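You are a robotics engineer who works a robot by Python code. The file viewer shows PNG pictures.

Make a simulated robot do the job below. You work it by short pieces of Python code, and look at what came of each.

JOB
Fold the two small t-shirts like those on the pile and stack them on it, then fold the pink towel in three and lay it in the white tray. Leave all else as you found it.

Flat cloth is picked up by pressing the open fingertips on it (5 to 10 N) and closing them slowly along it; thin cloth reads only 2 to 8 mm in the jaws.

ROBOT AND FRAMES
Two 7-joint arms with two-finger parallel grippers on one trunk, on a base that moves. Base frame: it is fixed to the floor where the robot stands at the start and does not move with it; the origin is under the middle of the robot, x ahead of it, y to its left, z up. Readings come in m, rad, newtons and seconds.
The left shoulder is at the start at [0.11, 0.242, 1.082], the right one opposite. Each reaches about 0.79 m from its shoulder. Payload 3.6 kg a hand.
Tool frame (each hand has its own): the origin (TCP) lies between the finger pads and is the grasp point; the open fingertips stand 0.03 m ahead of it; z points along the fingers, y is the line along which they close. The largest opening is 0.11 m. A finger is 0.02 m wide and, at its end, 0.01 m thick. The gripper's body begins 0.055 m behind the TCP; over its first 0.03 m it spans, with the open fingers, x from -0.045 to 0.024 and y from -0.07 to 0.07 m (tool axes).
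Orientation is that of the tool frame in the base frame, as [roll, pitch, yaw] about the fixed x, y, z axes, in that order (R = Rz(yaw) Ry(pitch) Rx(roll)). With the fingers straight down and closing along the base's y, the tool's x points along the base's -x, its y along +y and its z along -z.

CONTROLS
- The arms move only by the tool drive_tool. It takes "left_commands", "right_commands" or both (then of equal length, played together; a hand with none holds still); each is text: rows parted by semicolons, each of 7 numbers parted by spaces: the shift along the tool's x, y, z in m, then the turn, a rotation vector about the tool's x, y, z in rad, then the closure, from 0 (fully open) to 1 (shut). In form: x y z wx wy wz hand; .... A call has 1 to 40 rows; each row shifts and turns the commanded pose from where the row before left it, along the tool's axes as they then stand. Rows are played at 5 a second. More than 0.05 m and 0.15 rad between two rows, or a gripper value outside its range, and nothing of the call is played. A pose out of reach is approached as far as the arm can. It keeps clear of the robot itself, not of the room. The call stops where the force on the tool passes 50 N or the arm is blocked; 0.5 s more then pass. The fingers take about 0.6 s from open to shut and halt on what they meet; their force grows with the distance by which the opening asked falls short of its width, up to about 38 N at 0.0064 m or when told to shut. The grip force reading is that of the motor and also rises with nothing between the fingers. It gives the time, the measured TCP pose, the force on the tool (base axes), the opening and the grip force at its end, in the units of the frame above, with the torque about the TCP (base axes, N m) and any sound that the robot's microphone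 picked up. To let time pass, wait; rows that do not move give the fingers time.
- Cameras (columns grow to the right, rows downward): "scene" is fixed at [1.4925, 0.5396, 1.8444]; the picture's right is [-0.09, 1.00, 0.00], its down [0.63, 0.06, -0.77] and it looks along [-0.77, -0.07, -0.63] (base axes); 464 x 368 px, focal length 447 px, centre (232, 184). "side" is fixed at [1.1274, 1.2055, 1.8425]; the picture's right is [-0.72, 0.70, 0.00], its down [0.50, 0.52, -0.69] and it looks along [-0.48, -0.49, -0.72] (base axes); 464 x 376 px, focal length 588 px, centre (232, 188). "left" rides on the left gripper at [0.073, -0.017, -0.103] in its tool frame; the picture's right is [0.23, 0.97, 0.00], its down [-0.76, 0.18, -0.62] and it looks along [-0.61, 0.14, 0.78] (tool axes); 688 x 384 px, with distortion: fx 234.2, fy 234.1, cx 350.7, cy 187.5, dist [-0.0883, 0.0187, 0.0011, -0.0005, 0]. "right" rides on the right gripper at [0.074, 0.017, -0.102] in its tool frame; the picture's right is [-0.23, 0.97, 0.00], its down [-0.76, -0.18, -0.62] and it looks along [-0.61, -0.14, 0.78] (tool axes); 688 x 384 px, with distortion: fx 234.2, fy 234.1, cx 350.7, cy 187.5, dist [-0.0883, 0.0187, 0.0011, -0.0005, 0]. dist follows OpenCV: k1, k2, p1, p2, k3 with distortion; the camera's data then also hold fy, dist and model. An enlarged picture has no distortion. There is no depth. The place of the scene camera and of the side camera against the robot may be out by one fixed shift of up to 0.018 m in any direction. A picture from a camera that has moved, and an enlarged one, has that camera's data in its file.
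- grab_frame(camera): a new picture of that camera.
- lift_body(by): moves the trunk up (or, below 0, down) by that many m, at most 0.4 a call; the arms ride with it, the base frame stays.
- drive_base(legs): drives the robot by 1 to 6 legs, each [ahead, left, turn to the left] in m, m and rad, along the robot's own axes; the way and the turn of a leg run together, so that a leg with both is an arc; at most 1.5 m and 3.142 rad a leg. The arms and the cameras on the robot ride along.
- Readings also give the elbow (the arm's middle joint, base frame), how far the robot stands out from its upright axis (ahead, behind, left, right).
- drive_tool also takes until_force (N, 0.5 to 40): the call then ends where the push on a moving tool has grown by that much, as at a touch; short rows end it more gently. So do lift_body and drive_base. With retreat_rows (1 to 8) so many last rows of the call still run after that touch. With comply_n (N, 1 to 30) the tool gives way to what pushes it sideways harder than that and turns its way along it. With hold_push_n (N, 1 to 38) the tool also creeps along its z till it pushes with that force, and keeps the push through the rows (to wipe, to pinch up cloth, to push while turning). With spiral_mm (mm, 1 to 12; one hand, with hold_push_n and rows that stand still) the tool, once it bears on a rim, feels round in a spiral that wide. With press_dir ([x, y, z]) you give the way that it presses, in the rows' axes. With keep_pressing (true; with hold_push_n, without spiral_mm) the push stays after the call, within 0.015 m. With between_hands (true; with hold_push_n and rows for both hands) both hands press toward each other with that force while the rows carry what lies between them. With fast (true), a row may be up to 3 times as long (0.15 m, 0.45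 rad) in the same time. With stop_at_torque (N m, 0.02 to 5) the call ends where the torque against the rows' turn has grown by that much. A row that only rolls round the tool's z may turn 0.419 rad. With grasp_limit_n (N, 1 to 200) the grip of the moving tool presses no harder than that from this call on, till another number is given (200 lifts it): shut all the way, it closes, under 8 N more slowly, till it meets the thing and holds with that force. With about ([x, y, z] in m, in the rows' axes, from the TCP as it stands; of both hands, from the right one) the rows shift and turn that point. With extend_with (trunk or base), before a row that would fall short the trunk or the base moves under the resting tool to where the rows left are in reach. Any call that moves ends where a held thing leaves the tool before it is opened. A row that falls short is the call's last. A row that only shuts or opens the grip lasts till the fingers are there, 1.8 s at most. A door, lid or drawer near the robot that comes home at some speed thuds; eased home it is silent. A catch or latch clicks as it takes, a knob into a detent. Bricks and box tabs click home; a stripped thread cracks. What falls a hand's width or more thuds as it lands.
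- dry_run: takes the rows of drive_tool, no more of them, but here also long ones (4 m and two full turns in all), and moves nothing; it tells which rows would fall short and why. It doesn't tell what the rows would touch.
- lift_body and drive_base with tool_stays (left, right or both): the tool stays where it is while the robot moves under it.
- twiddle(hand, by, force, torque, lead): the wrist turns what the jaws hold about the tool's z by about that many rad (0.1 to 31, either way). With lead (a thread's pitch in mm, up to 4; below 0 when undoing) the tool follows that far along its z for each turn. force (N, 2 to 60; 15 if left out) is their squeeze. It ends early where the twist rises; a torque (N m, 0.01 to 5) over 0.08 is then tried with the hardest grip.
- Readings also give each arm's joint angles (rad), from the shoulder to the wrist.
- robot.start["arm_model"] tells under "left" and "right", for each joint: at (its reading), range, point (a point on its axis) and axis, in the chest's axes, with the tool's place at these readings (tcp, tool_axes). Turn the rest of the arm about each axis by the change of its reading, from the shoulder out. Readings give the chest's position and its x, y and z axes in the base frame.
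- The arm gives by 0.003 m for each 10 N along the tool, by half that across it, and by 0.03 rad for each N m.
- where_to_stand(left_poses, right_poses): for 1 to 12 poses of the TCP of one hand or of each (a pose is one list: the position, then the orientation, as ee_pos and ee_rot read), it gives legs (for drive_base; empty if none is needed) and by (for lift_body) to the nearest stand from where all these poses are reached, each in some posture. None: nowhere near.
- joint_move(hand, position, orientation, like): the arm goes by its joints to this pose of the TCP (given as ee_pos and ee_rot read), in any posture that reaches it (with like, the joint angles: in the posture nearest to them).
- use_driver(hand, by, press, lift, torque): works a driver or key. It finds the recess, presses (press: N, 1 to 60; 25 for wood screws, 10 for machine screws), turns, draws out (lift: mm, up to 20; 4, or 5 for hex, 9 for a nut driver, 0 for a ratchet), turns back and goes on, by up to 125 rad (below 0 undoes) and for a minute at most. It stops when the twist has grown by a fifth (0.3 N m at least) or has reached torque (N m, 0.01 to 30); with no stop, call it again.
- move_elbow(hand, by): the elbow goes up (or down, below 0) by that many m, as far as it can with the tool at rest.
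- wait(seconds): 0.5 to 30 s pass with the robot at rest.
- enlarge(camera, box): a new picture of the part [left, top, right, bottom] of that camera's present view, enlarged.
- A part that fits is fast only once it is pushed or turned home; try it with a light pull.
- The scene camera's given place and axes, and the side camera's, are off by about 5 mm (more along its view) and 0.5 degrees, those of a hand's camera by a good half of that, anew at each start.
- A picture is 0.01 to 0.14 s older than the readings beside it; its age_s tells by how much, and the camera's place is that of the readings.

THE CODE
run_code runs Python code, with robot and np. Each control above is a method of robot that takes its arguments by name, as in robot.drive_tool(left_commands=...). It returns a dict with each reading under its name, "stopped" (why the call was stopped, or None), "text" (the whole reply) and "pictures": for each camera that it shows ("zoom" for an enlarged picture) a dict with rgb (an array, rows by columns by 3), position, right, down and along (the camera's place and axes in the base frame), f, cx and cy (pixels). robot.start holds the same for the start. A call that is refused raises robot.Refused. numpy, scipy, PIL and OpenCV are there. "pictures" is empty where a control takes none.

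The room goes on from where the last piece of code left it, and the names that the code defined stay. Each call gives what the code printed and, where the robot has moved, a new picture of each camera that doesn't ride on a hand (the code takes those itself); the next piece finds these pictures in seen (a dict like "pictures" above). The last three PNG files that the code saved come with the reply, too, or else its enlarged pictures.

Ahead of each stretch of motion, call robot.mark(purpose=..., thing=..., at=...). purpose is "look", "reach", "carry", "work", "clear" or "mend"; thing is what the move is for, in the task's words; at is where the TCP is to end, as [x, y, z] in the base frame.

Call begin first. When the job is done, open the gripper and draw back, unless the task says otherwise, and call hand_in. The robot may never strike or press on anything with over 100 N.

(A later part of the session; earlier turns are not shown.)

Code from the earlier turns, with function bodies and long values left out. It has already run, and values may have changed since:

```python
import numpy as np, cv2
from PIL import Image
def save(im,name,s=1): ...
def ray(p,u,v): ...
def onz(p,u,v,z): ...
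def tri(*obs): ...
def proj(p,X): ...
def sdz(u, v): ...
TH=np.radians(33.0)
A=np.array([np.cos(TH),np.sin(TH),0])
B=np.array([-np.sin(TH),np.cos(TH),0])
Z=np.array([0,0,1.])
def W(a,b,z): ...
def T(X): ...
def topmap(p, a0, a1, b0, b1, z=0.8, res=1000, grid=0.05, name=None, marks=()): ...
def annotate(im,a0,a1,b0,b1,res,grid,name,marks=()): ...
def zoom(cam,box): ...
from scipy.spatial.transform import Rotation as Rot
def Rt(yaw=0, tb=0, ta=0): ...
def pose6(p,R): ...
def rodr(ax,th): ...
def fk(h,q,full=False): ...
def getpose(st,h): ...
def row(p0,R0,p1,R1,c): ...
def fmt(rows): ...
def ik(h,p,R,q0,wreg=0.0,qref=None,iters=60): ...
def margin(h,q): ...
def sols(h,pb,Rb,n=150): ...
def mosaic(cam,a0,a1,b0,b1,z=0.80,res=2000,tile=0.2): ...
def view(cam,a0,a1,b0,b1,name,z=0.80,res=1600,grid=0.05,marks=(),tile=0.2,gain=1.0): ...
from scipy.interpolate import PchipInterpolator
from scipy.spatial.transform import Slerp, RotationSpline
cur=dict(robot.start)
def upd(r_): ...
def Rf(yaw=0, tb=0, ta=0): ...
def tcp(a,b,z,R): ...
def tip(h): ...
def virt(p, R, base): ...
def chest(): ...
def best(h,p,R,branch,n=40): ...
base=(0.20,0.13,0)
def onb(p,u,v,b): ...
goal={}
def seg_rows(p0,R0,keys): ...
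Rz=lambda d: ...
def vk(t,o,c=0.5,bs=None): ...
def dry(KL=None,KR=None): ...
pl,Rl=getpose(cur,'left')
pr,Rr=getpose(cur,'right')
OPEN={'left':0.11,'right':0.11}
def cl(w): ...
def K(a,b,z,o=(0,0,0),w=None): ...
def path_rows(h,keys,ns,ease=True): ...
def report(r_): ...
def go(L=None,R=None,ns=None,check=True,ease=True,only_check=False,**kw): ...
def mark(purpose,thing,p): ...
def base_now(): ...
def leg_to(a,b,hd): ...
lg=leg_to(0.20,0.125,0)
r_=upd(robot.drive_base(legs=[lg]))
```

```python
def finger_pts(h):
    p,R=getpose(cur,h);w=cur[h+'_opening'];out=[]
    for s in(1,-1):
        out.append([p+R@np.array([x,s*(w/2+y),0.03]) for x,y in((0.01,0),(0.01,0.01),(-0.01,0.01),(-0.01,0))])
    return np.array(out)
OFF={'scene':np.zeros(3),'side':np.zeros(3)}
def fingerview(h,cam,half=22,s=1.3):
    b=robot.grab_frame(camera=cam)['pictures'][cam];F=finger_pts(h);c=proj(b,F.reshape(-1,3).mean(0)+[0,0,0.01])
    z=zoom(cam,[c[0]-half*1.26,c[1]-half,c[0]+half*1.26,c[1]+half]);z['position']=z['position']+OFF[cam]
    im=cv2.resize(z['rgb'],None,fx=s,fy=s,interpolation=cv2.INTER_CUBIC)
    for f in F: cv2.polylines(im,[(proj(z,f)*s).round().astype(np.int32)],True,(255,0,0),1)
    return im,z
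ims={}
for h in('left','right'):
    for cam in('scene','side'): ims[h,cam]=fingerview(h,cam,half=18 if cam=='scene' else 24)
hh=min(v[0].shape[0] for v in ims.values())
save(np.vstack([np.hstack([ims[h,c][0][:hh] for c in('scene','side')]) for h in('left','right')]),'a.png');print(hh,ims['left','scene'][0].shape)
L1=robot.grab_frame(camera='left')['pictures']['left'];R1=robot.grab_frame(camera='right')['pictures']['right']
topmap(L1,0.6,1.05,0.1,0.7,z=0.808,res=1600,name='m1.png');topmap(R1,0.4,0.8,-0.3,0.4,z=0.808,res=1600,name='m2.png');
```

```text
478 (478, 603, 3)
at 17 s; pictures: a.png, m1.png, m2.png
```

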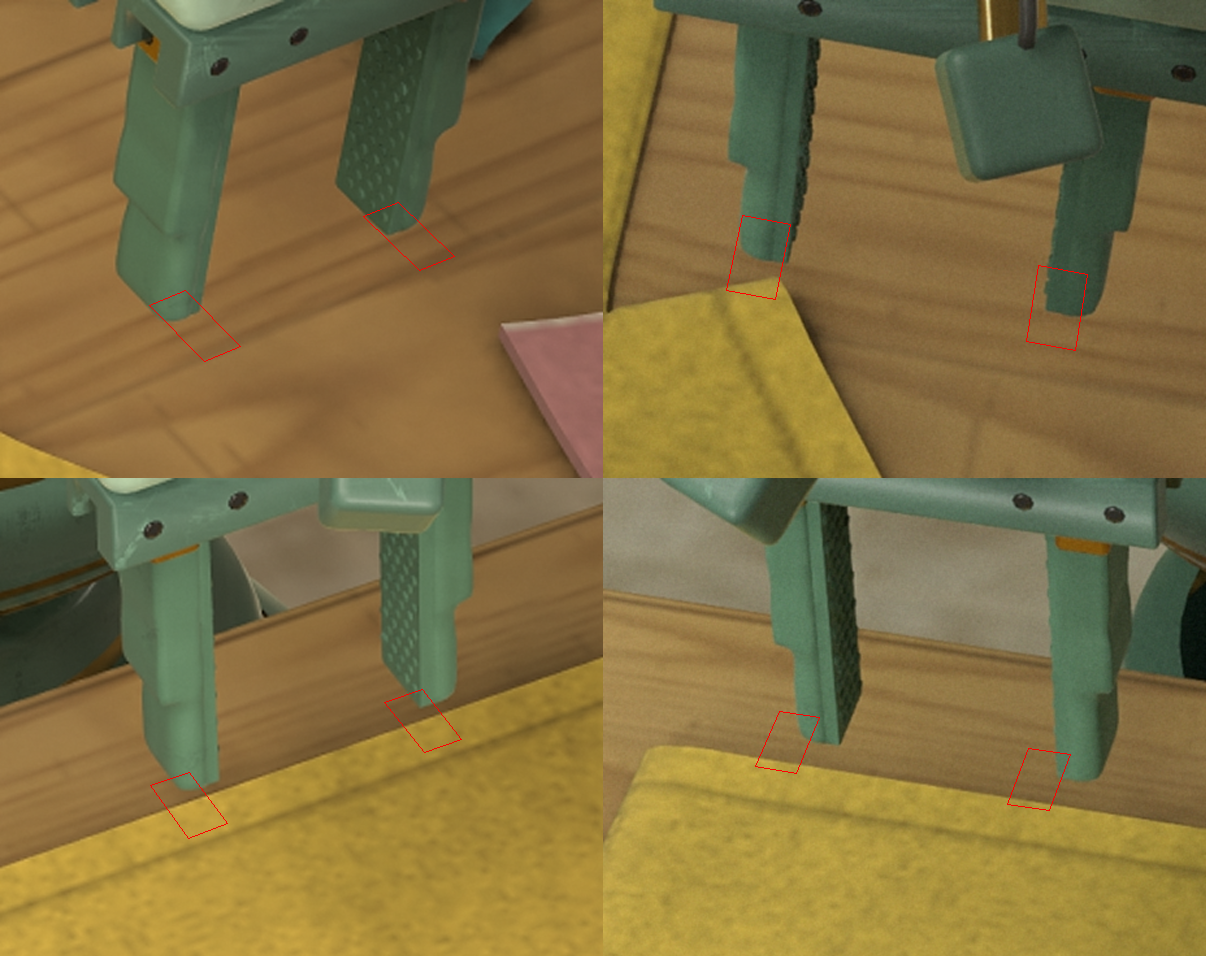

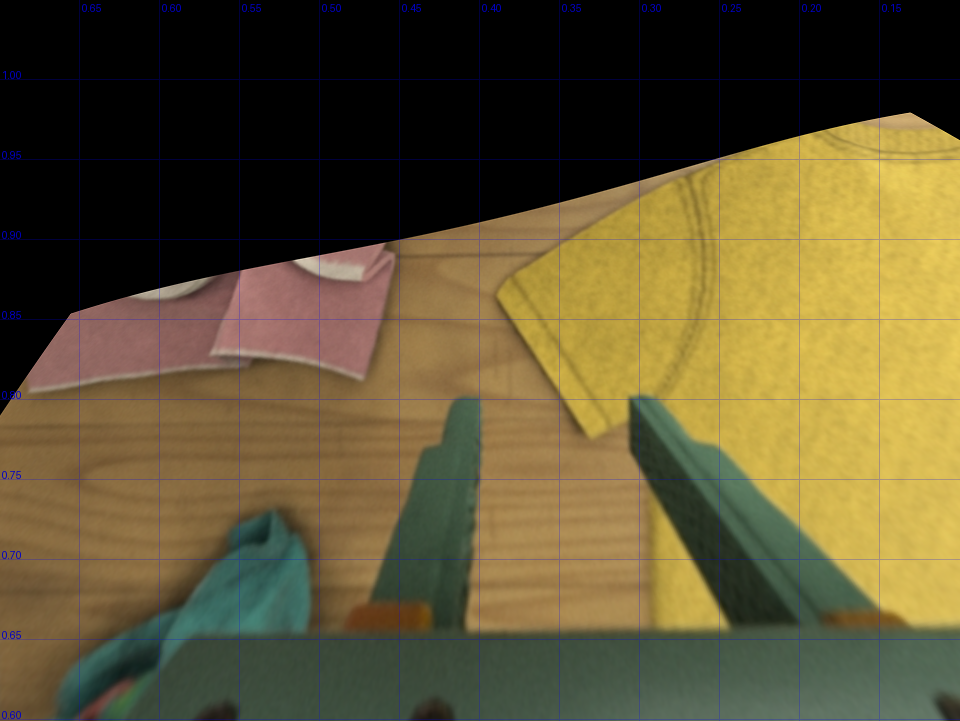

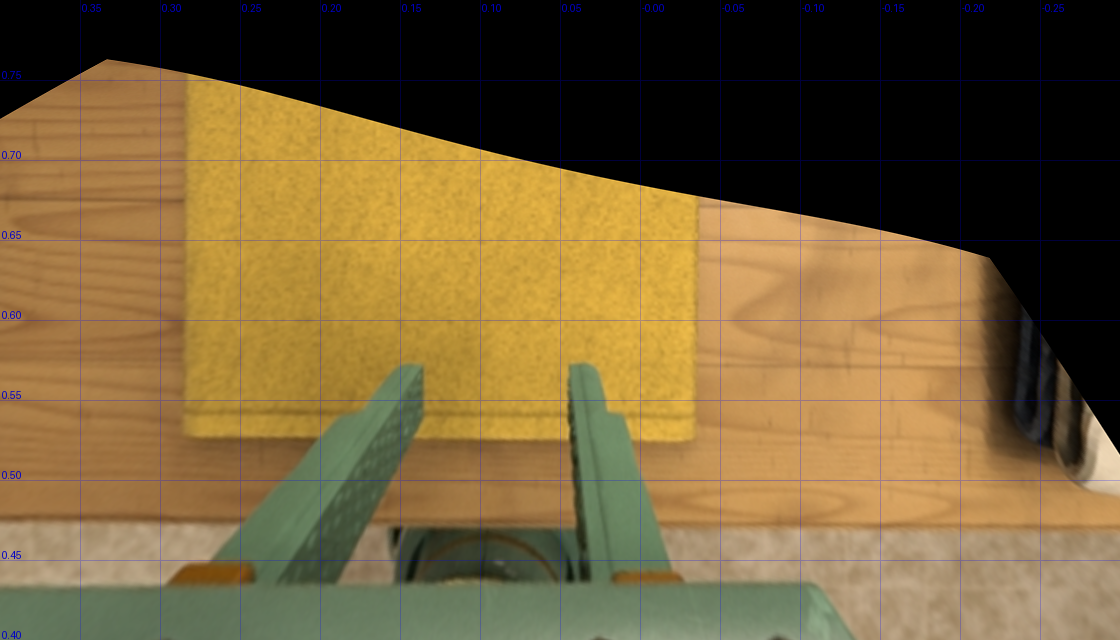

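```python
obs={'left':[((199,310),(186,263)),((389,235),(443,311))],'right':[((218,303),(236,266)),((421,229),(454,299))]}
for h in obs:
    F=finger_pts(h)
    for i,(u1,u2) in enumerate(obs[h]):
        X,e=tri((ims[h,'scene'][1],u1[0]/1.3,u1[1]/1.3),(ims[h,'side'][1],u2[0]/1.3,u2[1]/1.3))
        print(h,'told-seen',T(F[i,0])-T(X),e)
```

```text
left told-seen [ 0.0147 -0.0011  0.0039] [0.0013, 0.0013]
left told-seen [ 0.0131 -0.0031  0.0033] [0.0013, 0.0013]
right told-seen [ 0.0164 -0.0057  0.0033] [0.0006, 0.0006]
right told-seen [ 0.0161 -0.0079  0.003 ] [0.0008, 0.0008]
at 17 s; pictures: none, as the robot has not moved
```

```python
OFFW=W(0.015,-0.004,0.003)
def grab(cam):
    p=dict(robot.grab_frame(camera=cam)['pictures'][cam])
    if cam in('scene','side'): p['position']=np.array(p['position'])+OFFW
    return p
def zoom(cam,box):
    p=dict(robot.enlarge(camera=cam,box=[int(x) for x in box])['pictures']['zoom'])
    if cam in('scene','side'): p['position']=np.array(p['position'])+OFFW
    return p
def mosaic(cam,a0,a1,b0,b1,z=0.80,res=2000,tile=0.2):
    H=int(round((a1-a0)*res));Wd=int(round((b1-b0)*res));out=np.zeros((H,Wd,3),np.uint8)
    base=grab(cam);hh,ww=base['rgb'].shape[:2]
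    na=max(1,int(np.ceil((a1-a0)/tile)));nb=max(1,int(np.ceil((b1-b0)/tile)))
    ys=np.linspace(0,H,na+1).astype(int);xs=np.linspace(0,Wd,nb+1).astype(int)
    for i in range(na):
        for j in range(nb):
            Bm,Am=np.meshgrid(b1-np.arange(xs[j],xs[j+1])/res,a1-np.arange(ys[i],ys[i+1])/res)
            X=Am[...,None]*A+Bm[...,None]*B+z*Z
            uv=proj(base,X);lo=np.floor(uv.reshape(-1,2).min(0))-2;hi=np.ceil(uv.reshape(-1,2).max(0))+2
            lo=np.maximum(lo,0);hi=np.minimum(hi,[ww,hh])
            if (hi-lo).min()<8: continue
            zz=zoom(cam,[lo[0],lo[1],hi[0],hi[1]])
            uv=proj(zz,X).astype(np.float32)
            out[ys[i]:ys[i+1],xs[j]:xs[j+1]]=cv2.remap(zz['rgb'],uv[...,0],uv[...,1],cv2.INTER_CUBIC)
    return out
def closeup(cam,t,r=0.08,s=1.5):
    b=grab(cam);X=W(*t);c=proj(b,X);px=r*b['f']/np.linalg.norm(X-b['position']);hh,ww=b['rgb'].shape[:2]
    z=zoom(cam,[max(0,c[0]-px*1.25),max(0,c[1]-px),min(ww,c[0]+px*1.25),min(hh,c[1]+px)])
    return cv2.resize(z['rgb'],None,fx=s,fy=s,interpolation=cv2.INTER_CUBIC),z
def sheet(ims,name,cols=2):
    h=max(i.shape[0] for i in ims);w=max(i.shape[1] for i in ims);rows=(len(ims)+cols-1)//cols
    o=np.zeros((h*rows,w*cols,3),np.uint8)
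    for k,i in enumerate(ims): o[(k//cols)*h:(k//cols)*h+i.shape[0],(k%cols)*w:(k%cols)*w+i.shape[1]]=i
    save(o,name)
i1=view('scene',0.46,0.78,-0.5,-0.18,'m1.png',z=0.832,res=2000);i2=view('side',0.46,0.78,-0.5,-0.18,'m2.png',z=0.832,res=2000)
sheet([np.array(Image.open('m1.png')),np.array(Image.open('m2.png'))],'m1.png')
mark('reach','yellow t-shirt',tcp(0.845,0.372,0.803,Rf()))
r_=go(L=[K(0.843,0.371,0.87,w=0.045),K(0.845,0.372,0.815)],R=[K(0.55,0.255,0.87,w=0.045),K(0.541,0.2865,0.815)],ns=[8,5])
sheet([grab('left')['rgb'],grab('right')['rgb']],'a.png')
```

```text
t=19.7 stopped: None
  left tip [0.8443 0.3719 0.8146] open 0.0450 grip 0.1 F [ 0.7  0.3 -0.2] q [ 1.58  0.52 -1.26  1.1   1.97 -2.01 -1.94]
  right tip [0.5408 0.287  0.815 ] open 0.0450 grip 0.0 F [-0.1  0.1  0.1] q [ 2.13 -0.39 -1.95  1.54 -1.6   1.3   1.44]
  > left joints allow a turn about the tool's z of: [1.047, -5.411]
  > right joints allow a turn about the tool's z of: [1.571, -4.363]
at 20 s; pictures: scene, side, m2.png, m1.png, a.png
```

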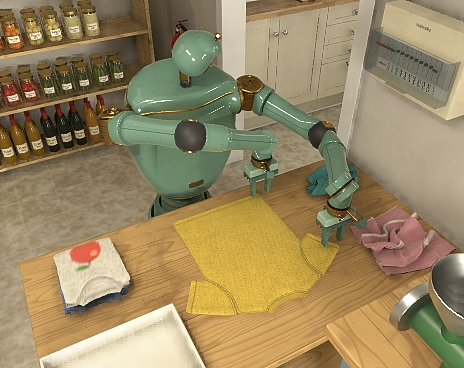

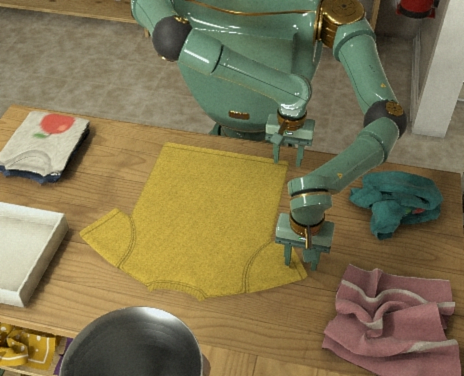

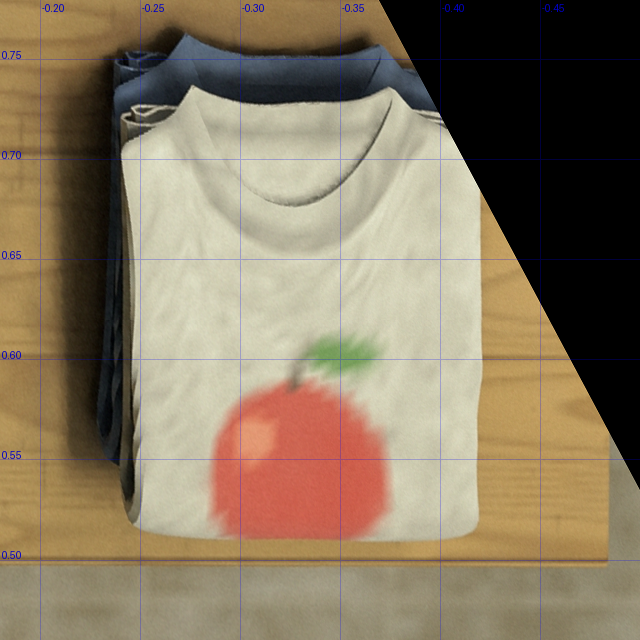

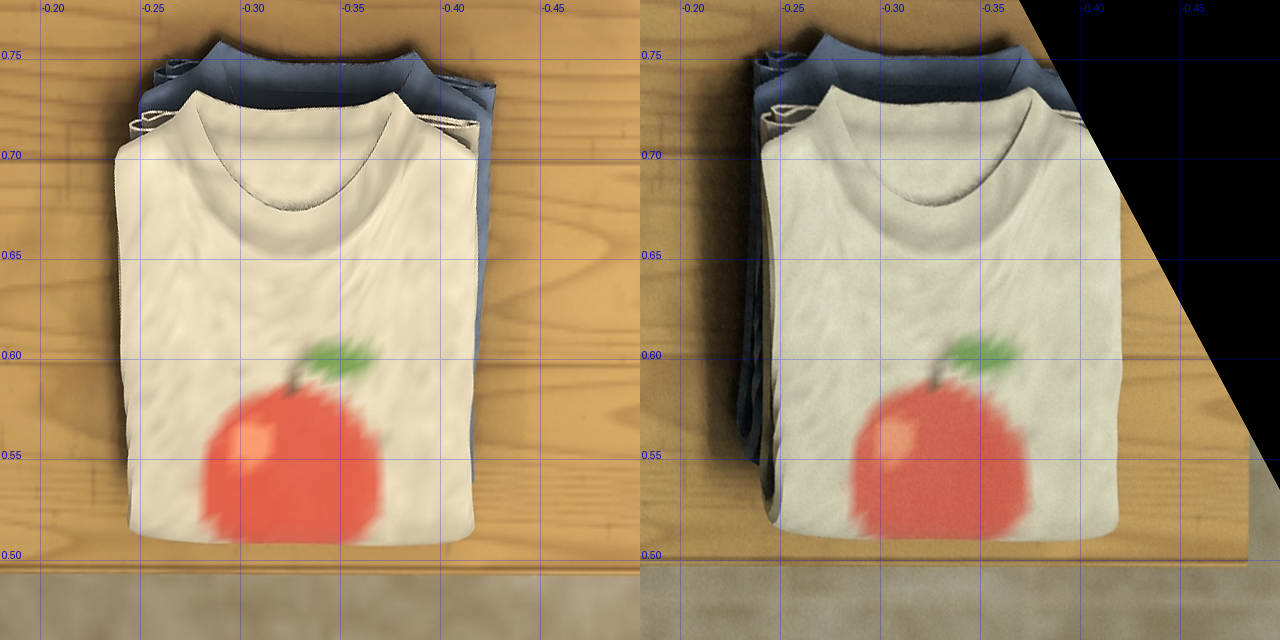

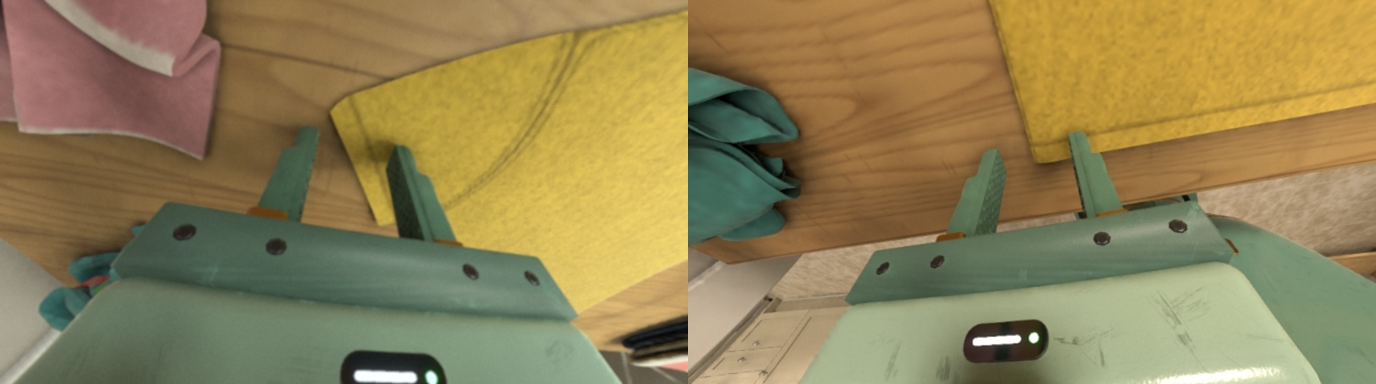

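```python
def press(hands,f=7,n=5):
    cmd={h+'_commands':fmt([[0,0,0,0,0,0,cl(OPEN[h])]]*n) for h in hands}
    r_=upd(robot.drive_tool(**cmd,hold_push_n=f));report(r_);return r_
def pinch(stay,f=7,step=0.006,n0=1):
    # stay: hand -> table-frame direction (a,b) of the finger that keeps its place (None: both close alike)
    cmd={};n=int(np.ceil(max(OPEN[h] for h in stay)/step))
    for h,d in stay.items():
        p,R=getpose(cur,h);w0=OPEN[h]
        s=0 if d is None else np.sign(R[:,1]@W(d[0],d[1],0))*np.hypot(*d)
        rows=[[0,0,0,0,0,0,cl(w0)]]*n0;wp=w0
        for i in range(1,n+1):
            w=w0*(1-i/n);we=max(w,0.007);rows.append([0,s*(wp-we)/2,0,0,0,0,cl(w)]);wp=we
        rows.append([0,0,0,0,0,0,1])
        cmd[h+'_commands']=fmt(rows);OPEN[h]=0.0
    r_=upd(robot.drive_tool(**cmd,hold_push_n=f));report(r_);return r_
r_=press(['left','right'])
sheet([grab('left')['rgb'],grab('right')['rgb']],'a.png')
```

```text
t=21.2 stopped: None
  left tip [0.8448 0.3721 0.8039] open 0.0450 grip 0.1 F [0.4 0.2 5.5] q [ 1.56  0.52 -1.25  1.09  1.94 -1.98 -1.96]
  right tip [0.5408 0.2864 0.8037] open 0.0450 grip 0.0 F [ 0.1 -0.2  1. ] q [ 2.11 -0.4  -1.97  1.54 -1.61  1.28  1.45]
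  > left joints allow a turn about the tool's z of: [1.047, -5.411]
  > right joints allow a turn about the tool's z of: [1.571, -4.363]
at 21 s; pictures: scene, side, a.png
```

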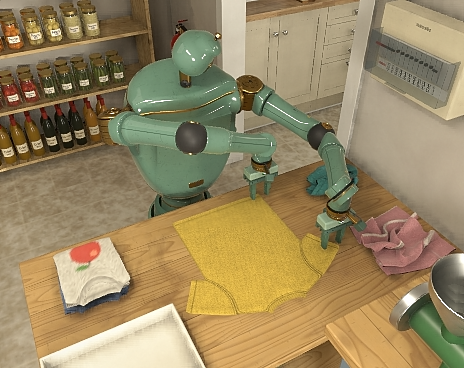

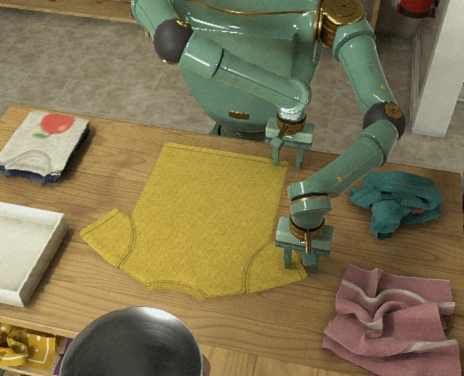

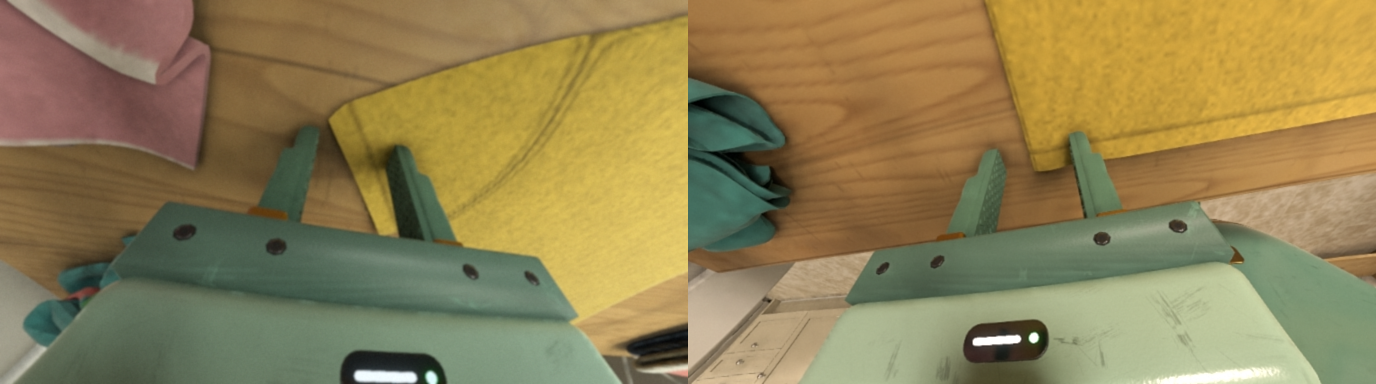

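```python
r_=pinch({'left':(0,-1),'right':(0,-1)},n0=3)
sheet([grab('left')['rgb'],grab('right')['rgb'],closeup('side',tip('left'),0.06)[0],closeup('side',tip('right'),0.06)[0]],'a.png')
```

```text
t=28.5 stopped: None
  left tip [0.8447 0.353  0.8036] open 0.0025 grip 37.9 F [0.3 2.2 7.2] q [ 1.56  0.48 -1.26  1.1   1.93 -1.98 -1.92]
  right tip [0.5399 0.2685 0.8026] open 0.0055 grip 5.4 F [-0.1 -0.7  7.8] q [ 2.12 -0.35 -1.98  1.62 -1.63  1.25  1.49]
  > left joints allow a turn about the tool's z of: [1.047, -5.411]
  > right joints allow a turn about the tool's z of: [1.571, -4.363]
at 29 s; pictures: scene, side, a.png
```

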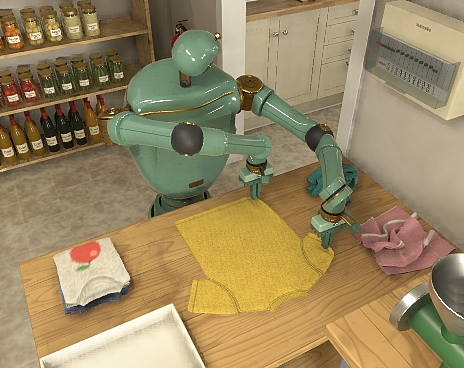

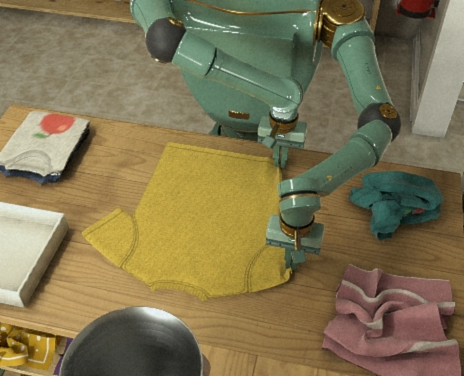

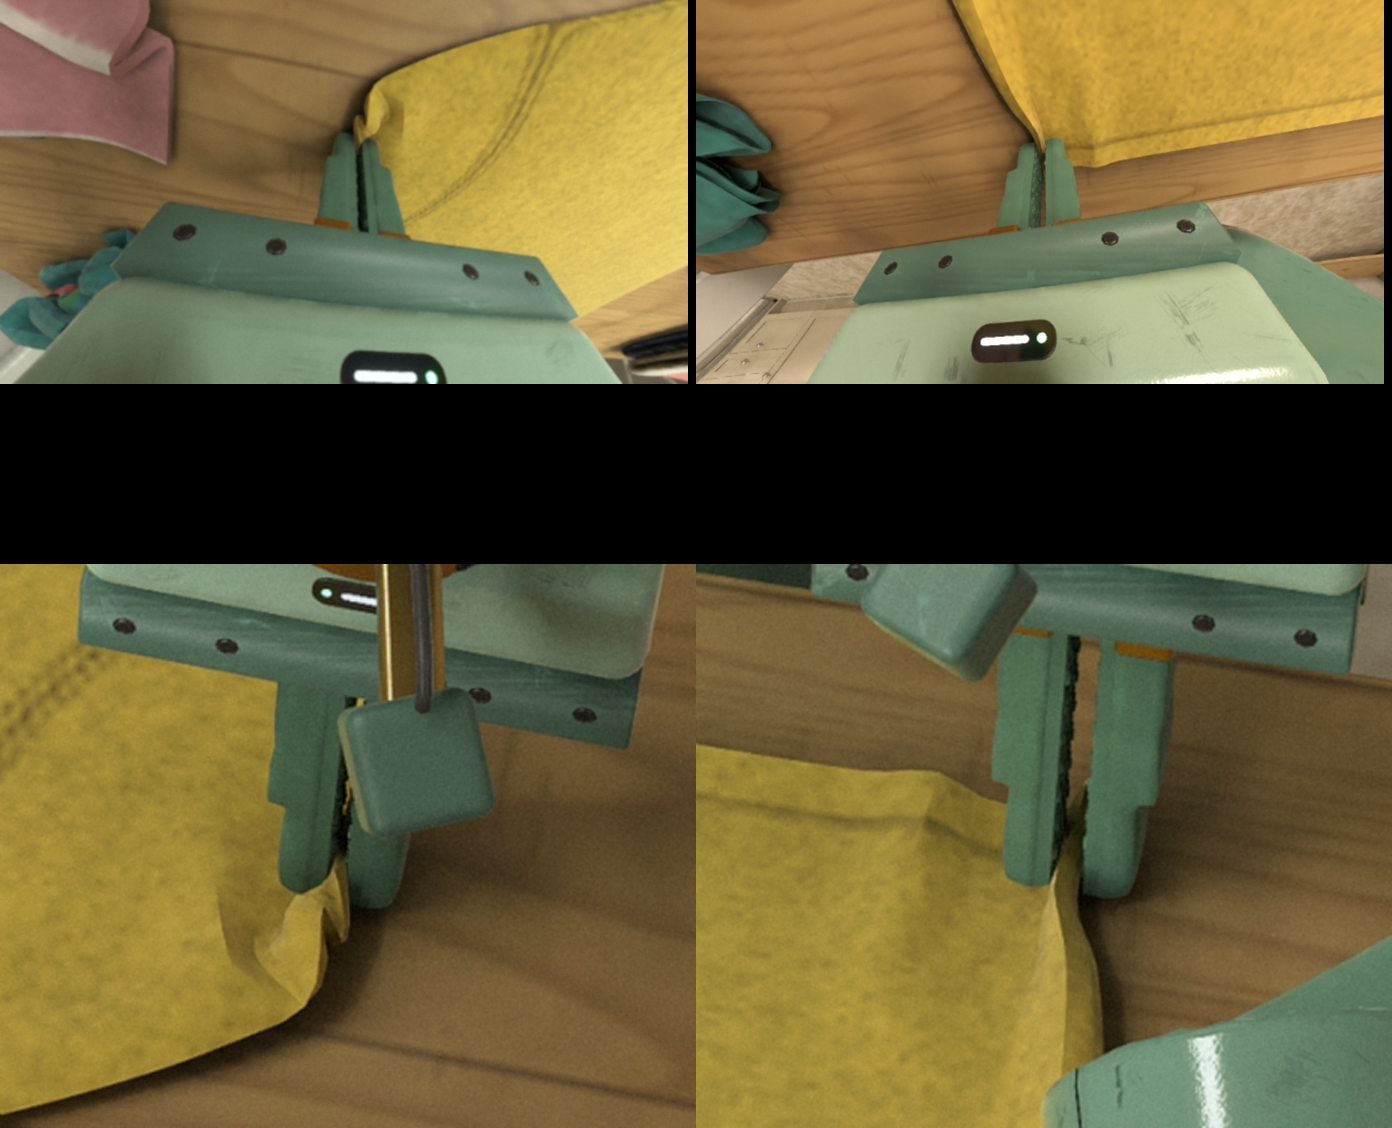

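```python
g=robot.grab_frame(camera='right');print(g['text'])
i2=view('side',0.46,1.02,-0.2,0.45,'m2.png',z=0.805)
save(zoom('right',[300,90,420,200])['rgb'],'a.png')
```

```text
taken
at 29 s; pictures: m2.png, a.png
```

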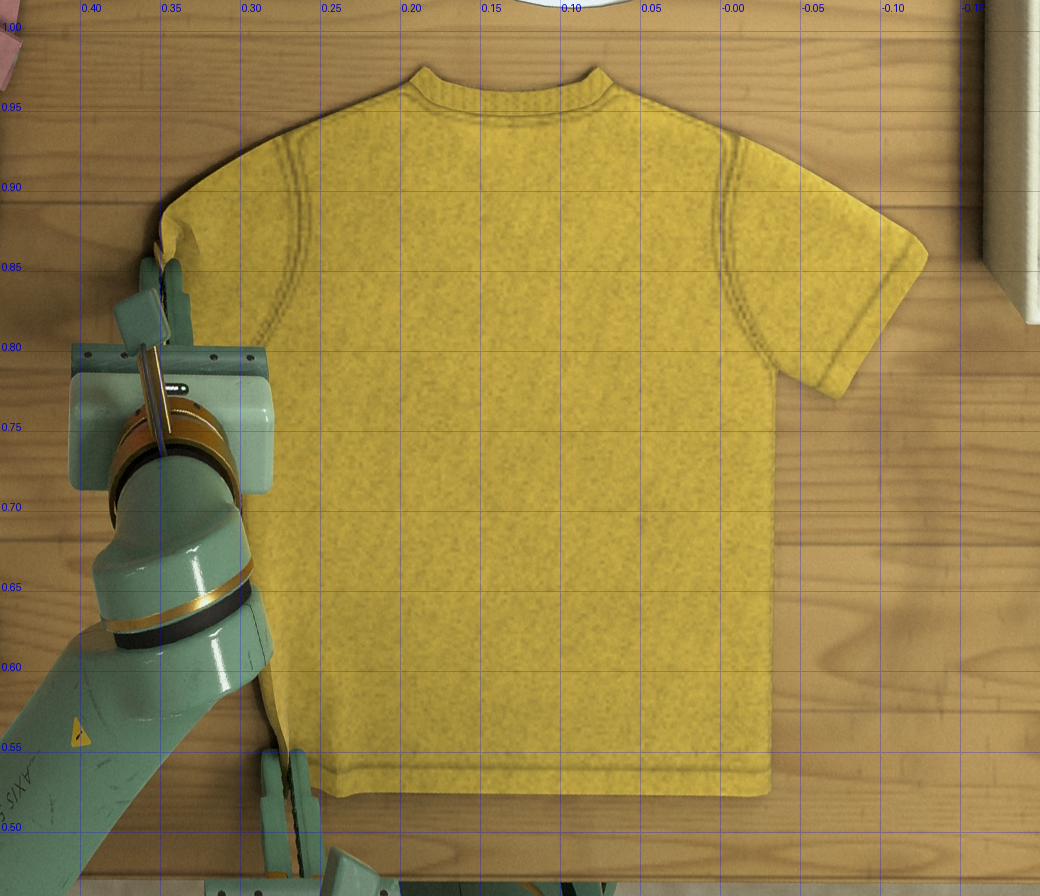

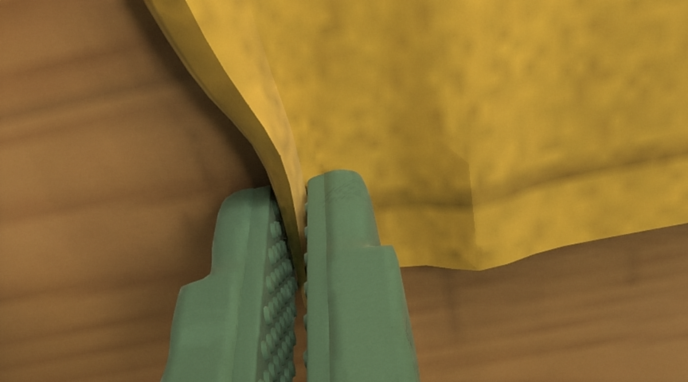

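```python
def arc_keys(s,e,hgt,o0,o1,n=6,w=None):
    s=np.array(s,float);e=np.array(e,float);ks=[]
    for i in range(1,n+1):
        ph=np.pi*i/n;u=(1-np.cos(ph))/2
        p=s+(e-s)*u;p[2]+=hgt*np.sin(ph)
        ks.append(K(*p,o=tuple(np.array(o0)+(np.array(o1)-np.array(o0))*i/n),w=w))
    return ks
KL=arc_keys(tip('left'),(0.845,0.099,0.816),0.095,(0,0,0),(0,22,24),w=0)
KR=arc_keys(tip('right'),(0.540,0.174,0.816),0.034,(0,0,0),(0,35,0),w=0)
mark('work','yellow t-shirt',KL[-1][0])
r_=go(L=KL,R=KR,ns=[4]*6)
if r_:
    view('side',0.46,1.02,-0.2,0.45,'m2.png',z=0.808)
    sheet([grab('left')['rgb'],grab('right')['rgb'],closeup('scene',tip('left'),0.1)[0],closeup('scene',tip('right'),0.1)[0]],'a.png')
```

```text
t=34.1 stopped: None
  left tip [0.8458 0.099  0.8133] open 0.0025 grip 37.7 F [-0.6 -0.1  0.7] q [ 1.66 -0.26 -1.6   0.8   1.55 -1.96 -1.41]
  right tip [0.5405 0.1729 0.8135] open 0.0052 grip 3.7 F [-0.6 -1.1 -0.6] q [ 1.96  0.38 -2.03  2.3  -2.29  0.73  1.95]
  > left joints allow a turn about the tool's z of: [1.571, -4.363]
  > right joints allow a turn about the tool's z of: [2.094, -5.934]
at 34 s; pictures: scene, side, m2.png, a.png
```

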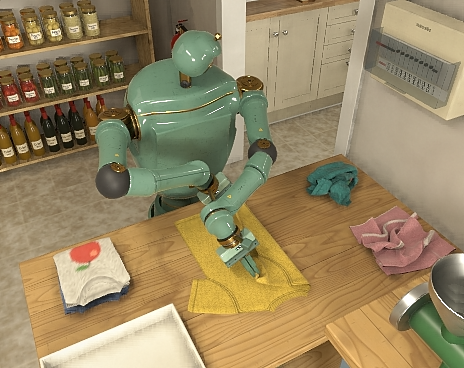

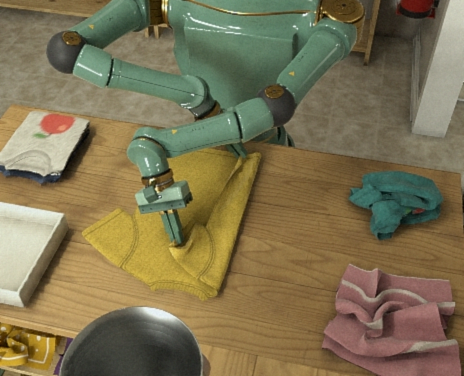

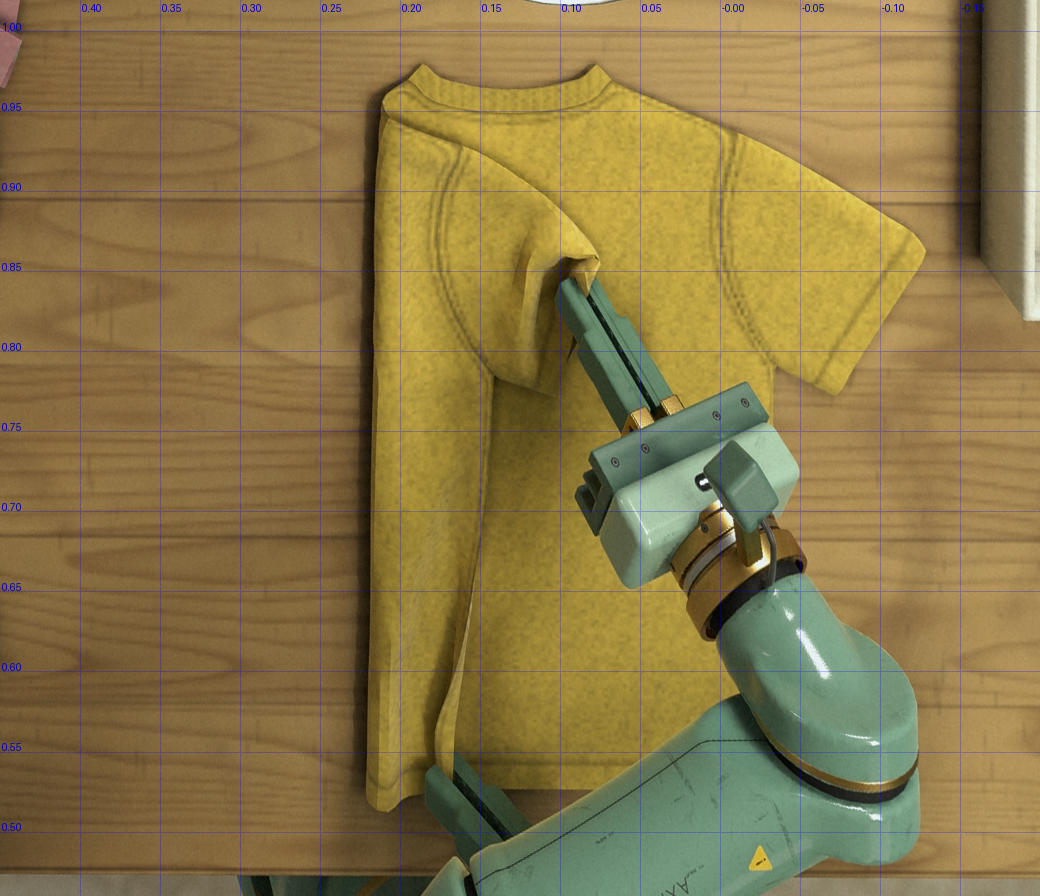

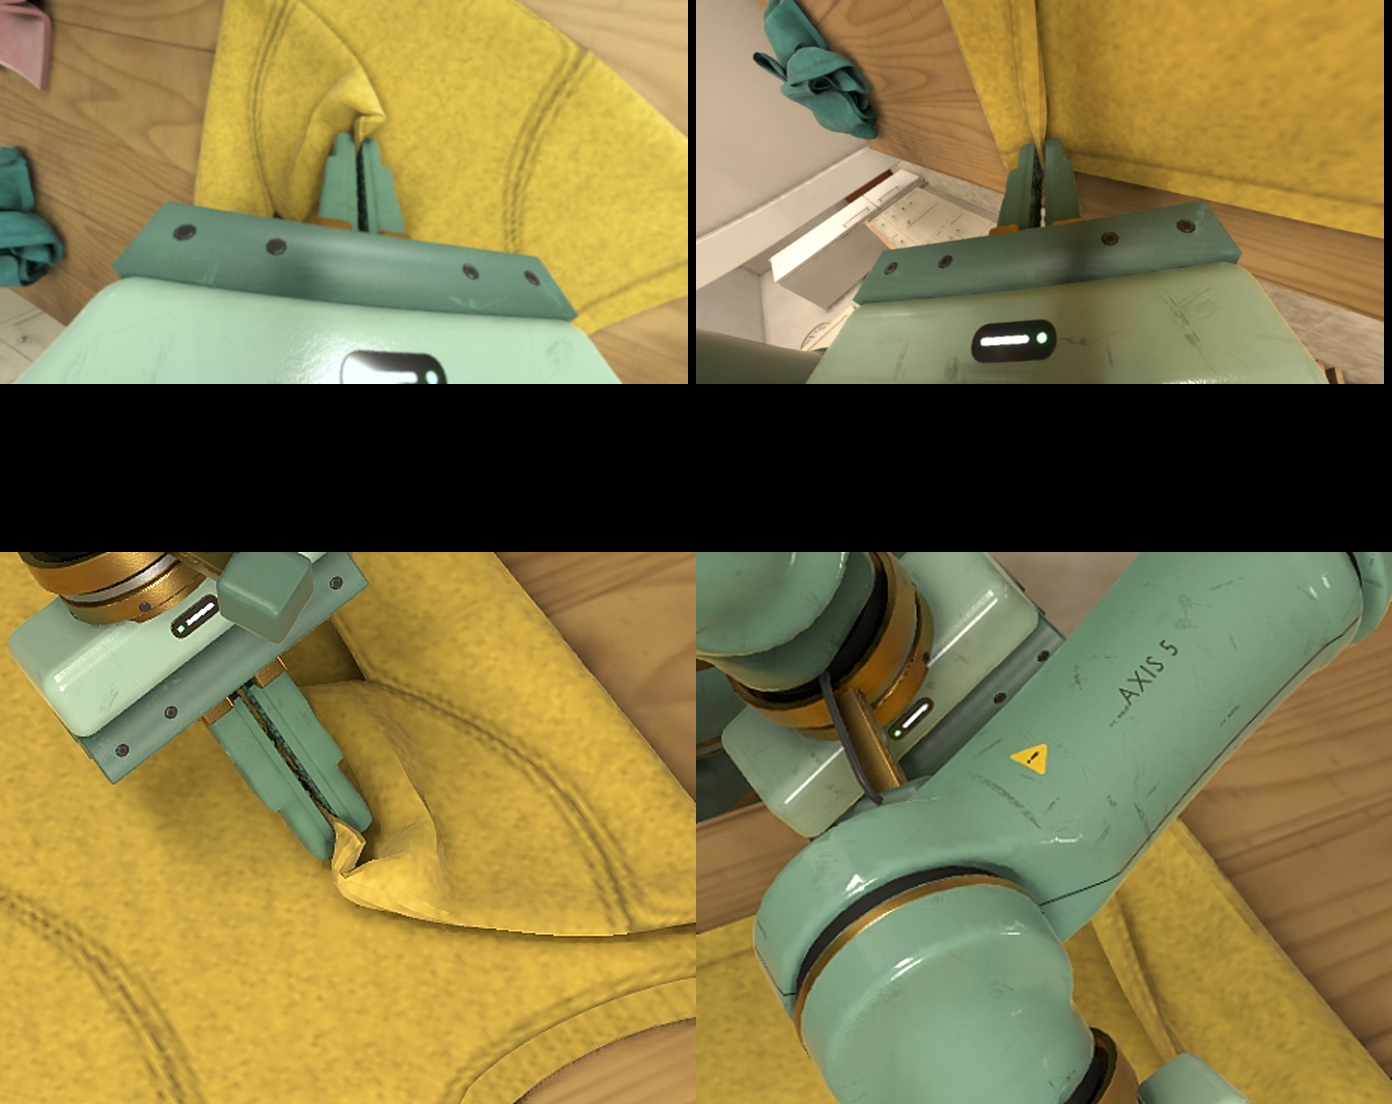

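```python
def release_keys(h,down,w=0.028,back=0.035,out=(0,0,0)):
    # open while the finger on side 'down' (table a,b) keeps its place, then draw back along the fingers
    p,R=getpose(cur,h);s=np.sign(R[:,1]@W(down[0],down[1],0))
    p1=p-s*R[:,1]*(w-cur[h+'_opening'])/2*0.8
    return [(p1,R,w),(p1-R[:,2]*back+W(*out),R,w)]
KL=release_keys('left',(0,-1),out=(0,-0.025,-0.008));KR=release_keys('right',(0,-1),out=(0,-0.015,-0.005))
KL.append(K(0.80,0.12,0.90,w=0.045));KR.append(K(0.58,0.0,0.89,w=0.045))
mark('clear','yellow t-shirt',KL[-1][0])
r_=go(L=KL,R=KR,ns=[4,4,7])
if r_:
    KL=[K(0.68,0.26,0.90)];KR=[K(0.76,-0.10,0.88)]
    mark('reach','yellow t-shirt',tcp(0.845,-0.11,0.804,Rf()))
    r_=go(L=KL,R=KR,ns=[7])
    view('side',0.46,1.02,-0.2,0.45,'m2.png',z=0.808);view('scene',0.46,1.02,-0.2,0.45,'m1.png',z=0.808)
```

```text
t=37.6 stopped: None
  left tip [0.8001 0.1198 0.9006] open 0.0440 grip 0.1 F [ 0.5  0.3 -0.1] q [ 1.76  0.01 -1.31  1.02  2.15 -2.19 -1.39]
  right tip [ 0.5801 -0.0002  0.8896] open 0.0440 grip 0.1 F [-0.2 -0.3  0.1] q [ 2.51  0.51 -2.19  2.3  -1.56  1.21  1.18]
  > left joints allow a turn about the tool's z of: [1.92, -4.887]
  > right joints allow a turn about the tool's z of: [1.745, -4.189]
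t=39.9 stopped: None
  left tip [0.6806 0.2597 0.9005] open 0.0440 grip 0.0 F [ 0.3 -0.2  0.1] q [ 1.77  0.62 -1.37  1.92  2.34 -2.17 -1.09]
  right tip [ 0.7597 -0.1002  0.8807] open 0.0440 grip 0.0 F [0.3 0.1 0.1] q [ 2.32  0.61 -2.25  1.63 -1.57  1.43  0.4 ]
  > left joints allow a turn about the tool's z of: [2.269, -4.887]
  > right joints allow a turn about the tool's z of: [2.618, -3.316]
at 40 s; pictures: scene, side, m2.png, m1.png
```

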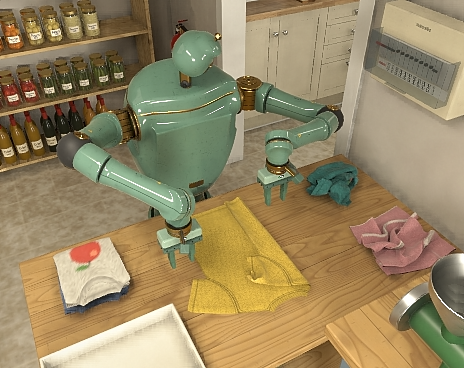

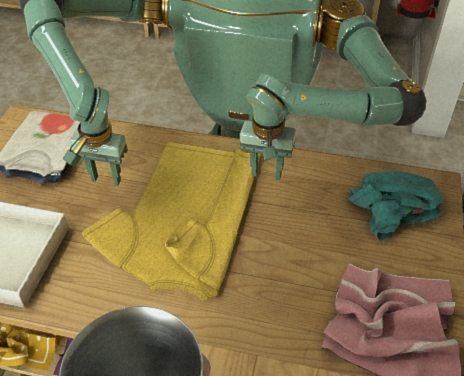

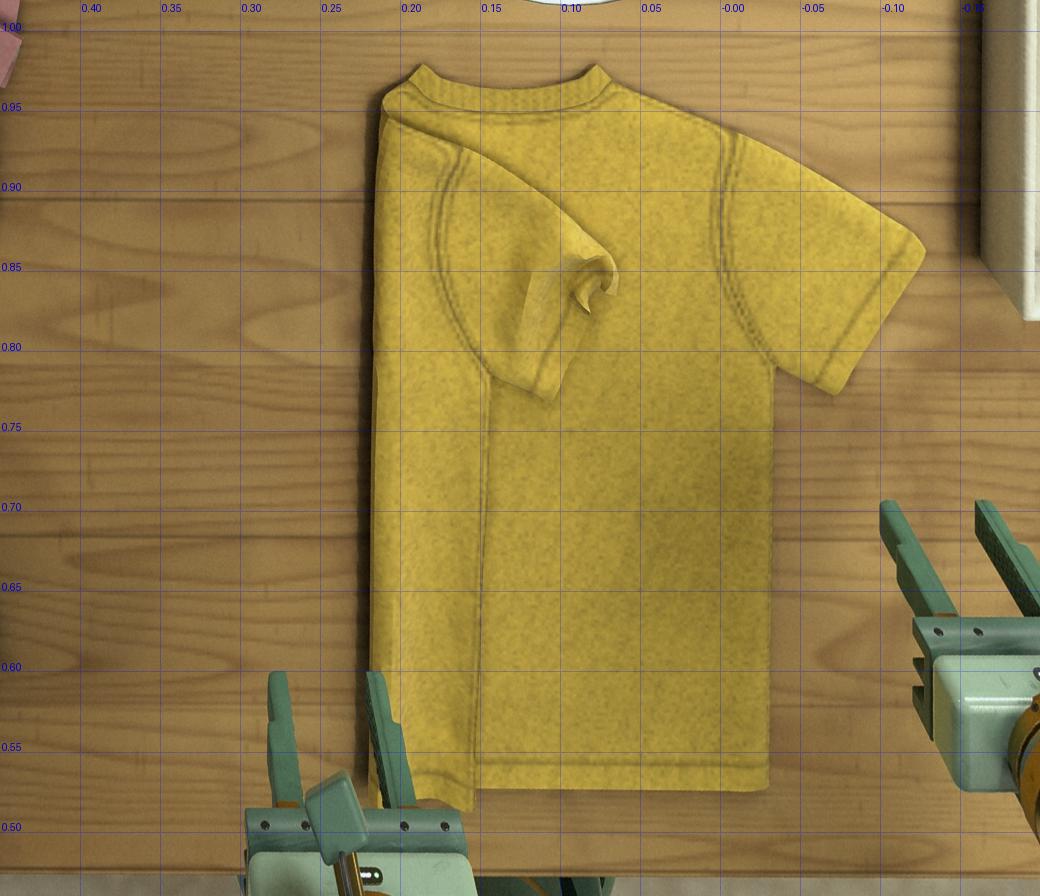

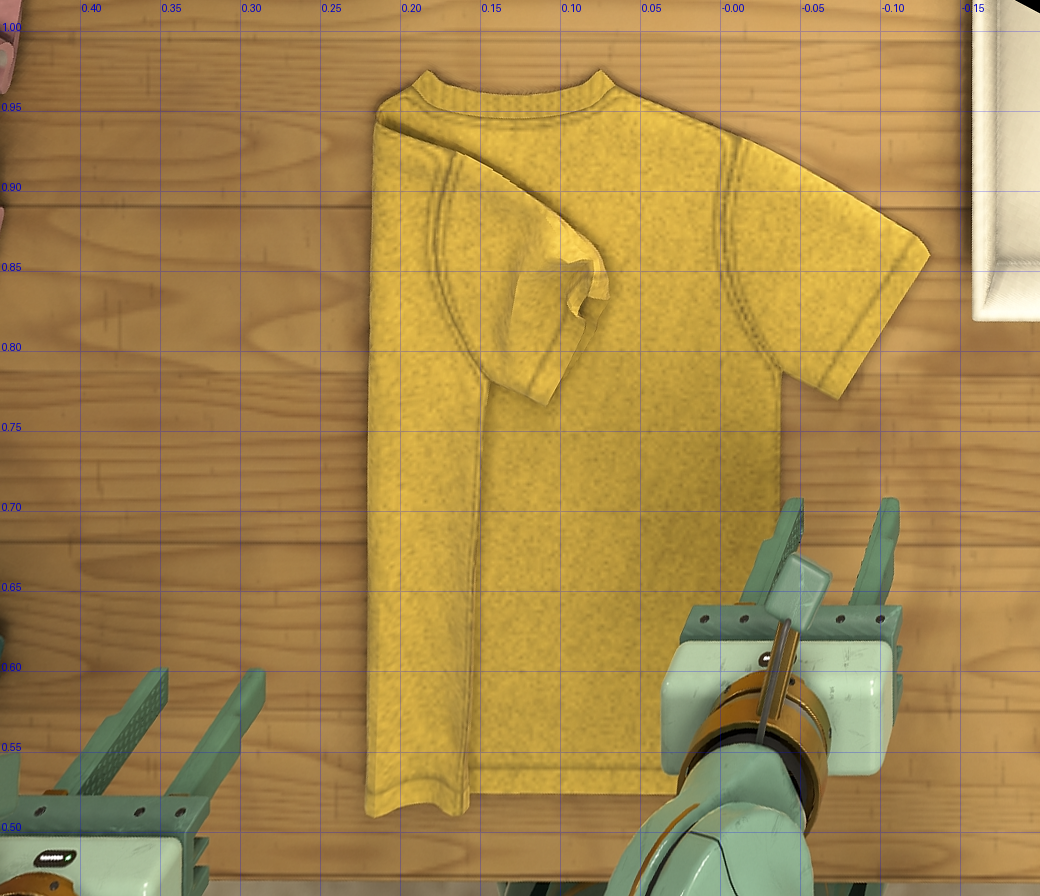

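```python
def pinch(stay,f=7,step=0.007,n0=2,wend=0.004):
    cmd={};n=int(np.ceil(max(OPEN[h] for h in stay)/step))
    for h,d in stay.items():
        p,R=getpose(cur,h);w0=OPEN[h]
        s=0 if d is None else np.sign(R[:,1]@W(d[0],d[1],0))*np.hypot(*d)
        rows=[[0,0,0,0,0,0,cl(w0)]]*n0;wp=w0
        for i in range(1,n+1):
            w=w0*(1-i/n);we=max(w,wend);rows.append([0,s*(wp-we)/2,0,0,0,0,cl(w)]);wp=we
        rows.append([0,0,0,0,0,0,1])
        cmd[h+'_commands']=fmt(rows);OPEN[h]=0.0
    r_=upd(robot.drive_tool(**cmd,hold_push_n=f));report(r_);return r_
r_=go(L=[K(0.57,0.08,0.89,w=0.04),K(0.541,-0.02,0.85),K(0.541,-0.028,0.808)],
      R=[K(0.82,-0.112,0.87,o=(-20,0,0),w=0.04),K(0.841,-0.117,0.84,o=(-32,0,0)),K(0.843,-0.118,0.808,o=(-32,0,0))],ns=[7,5,4])
if r_:
    a1=[grab('left')['rgb'],grab('right')['rgb']]
    r_=pinch({'left':(0,1),'right':(0.53,0.85)},n0=4)
    sheet(a1+[grab('left')['rgb'],grab('right')['rgb']],'a.png')
    view('side',0.46,1.02,-0.2,0.3,'m2.png',z=0.806)
```

```text
t=43.5 stopped: None
  left tip [ 0.5397 -0.028   0.8088] open 0.0410 grip 0.0 F [0.4 0.2 0.4] q [ 1.65 -0.26 -1.61  1.6   2.03 -1.92 -0.65]
  right tip [ 0.843  -0.1161  0.8091] open 0.0410 grip 0.0 F [-0.1 -0.1  0. ] q [ 2.02  0.46 -2.17  1.13 -1.57  1.41  0.7 ]
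  > left joints allow a turn about the tool's z of: [2.793, -4.014]
  > right joints allow a turn about the tool's z of: [2.269, -3.665]
t=45.9 stopped: None
  left tip [ 0.5394 -0.0115  0.8036] open 0.0023 grip 37.7 F [ 0.6 -1.2  6.4] q [ 1.64 -0.2  -1.62  1.67  2.01 -1.91 -0.65]
  right tip [ 0.8521 -0.1018  0.8036] open 0.0025 grip 37.9 F [-1.5 -1.2  5.8] q [ 1.99  0.4  -2.16  1.05 -1.56  1.42  0.68]
  > left joints allow a turn about the tool's z of: [2.793, -4.014]
  > right joints allow a turn about the tool's z of: [2.269, -3.665]
at 46 s; pictures: scene, side, a.png, m2.png
```

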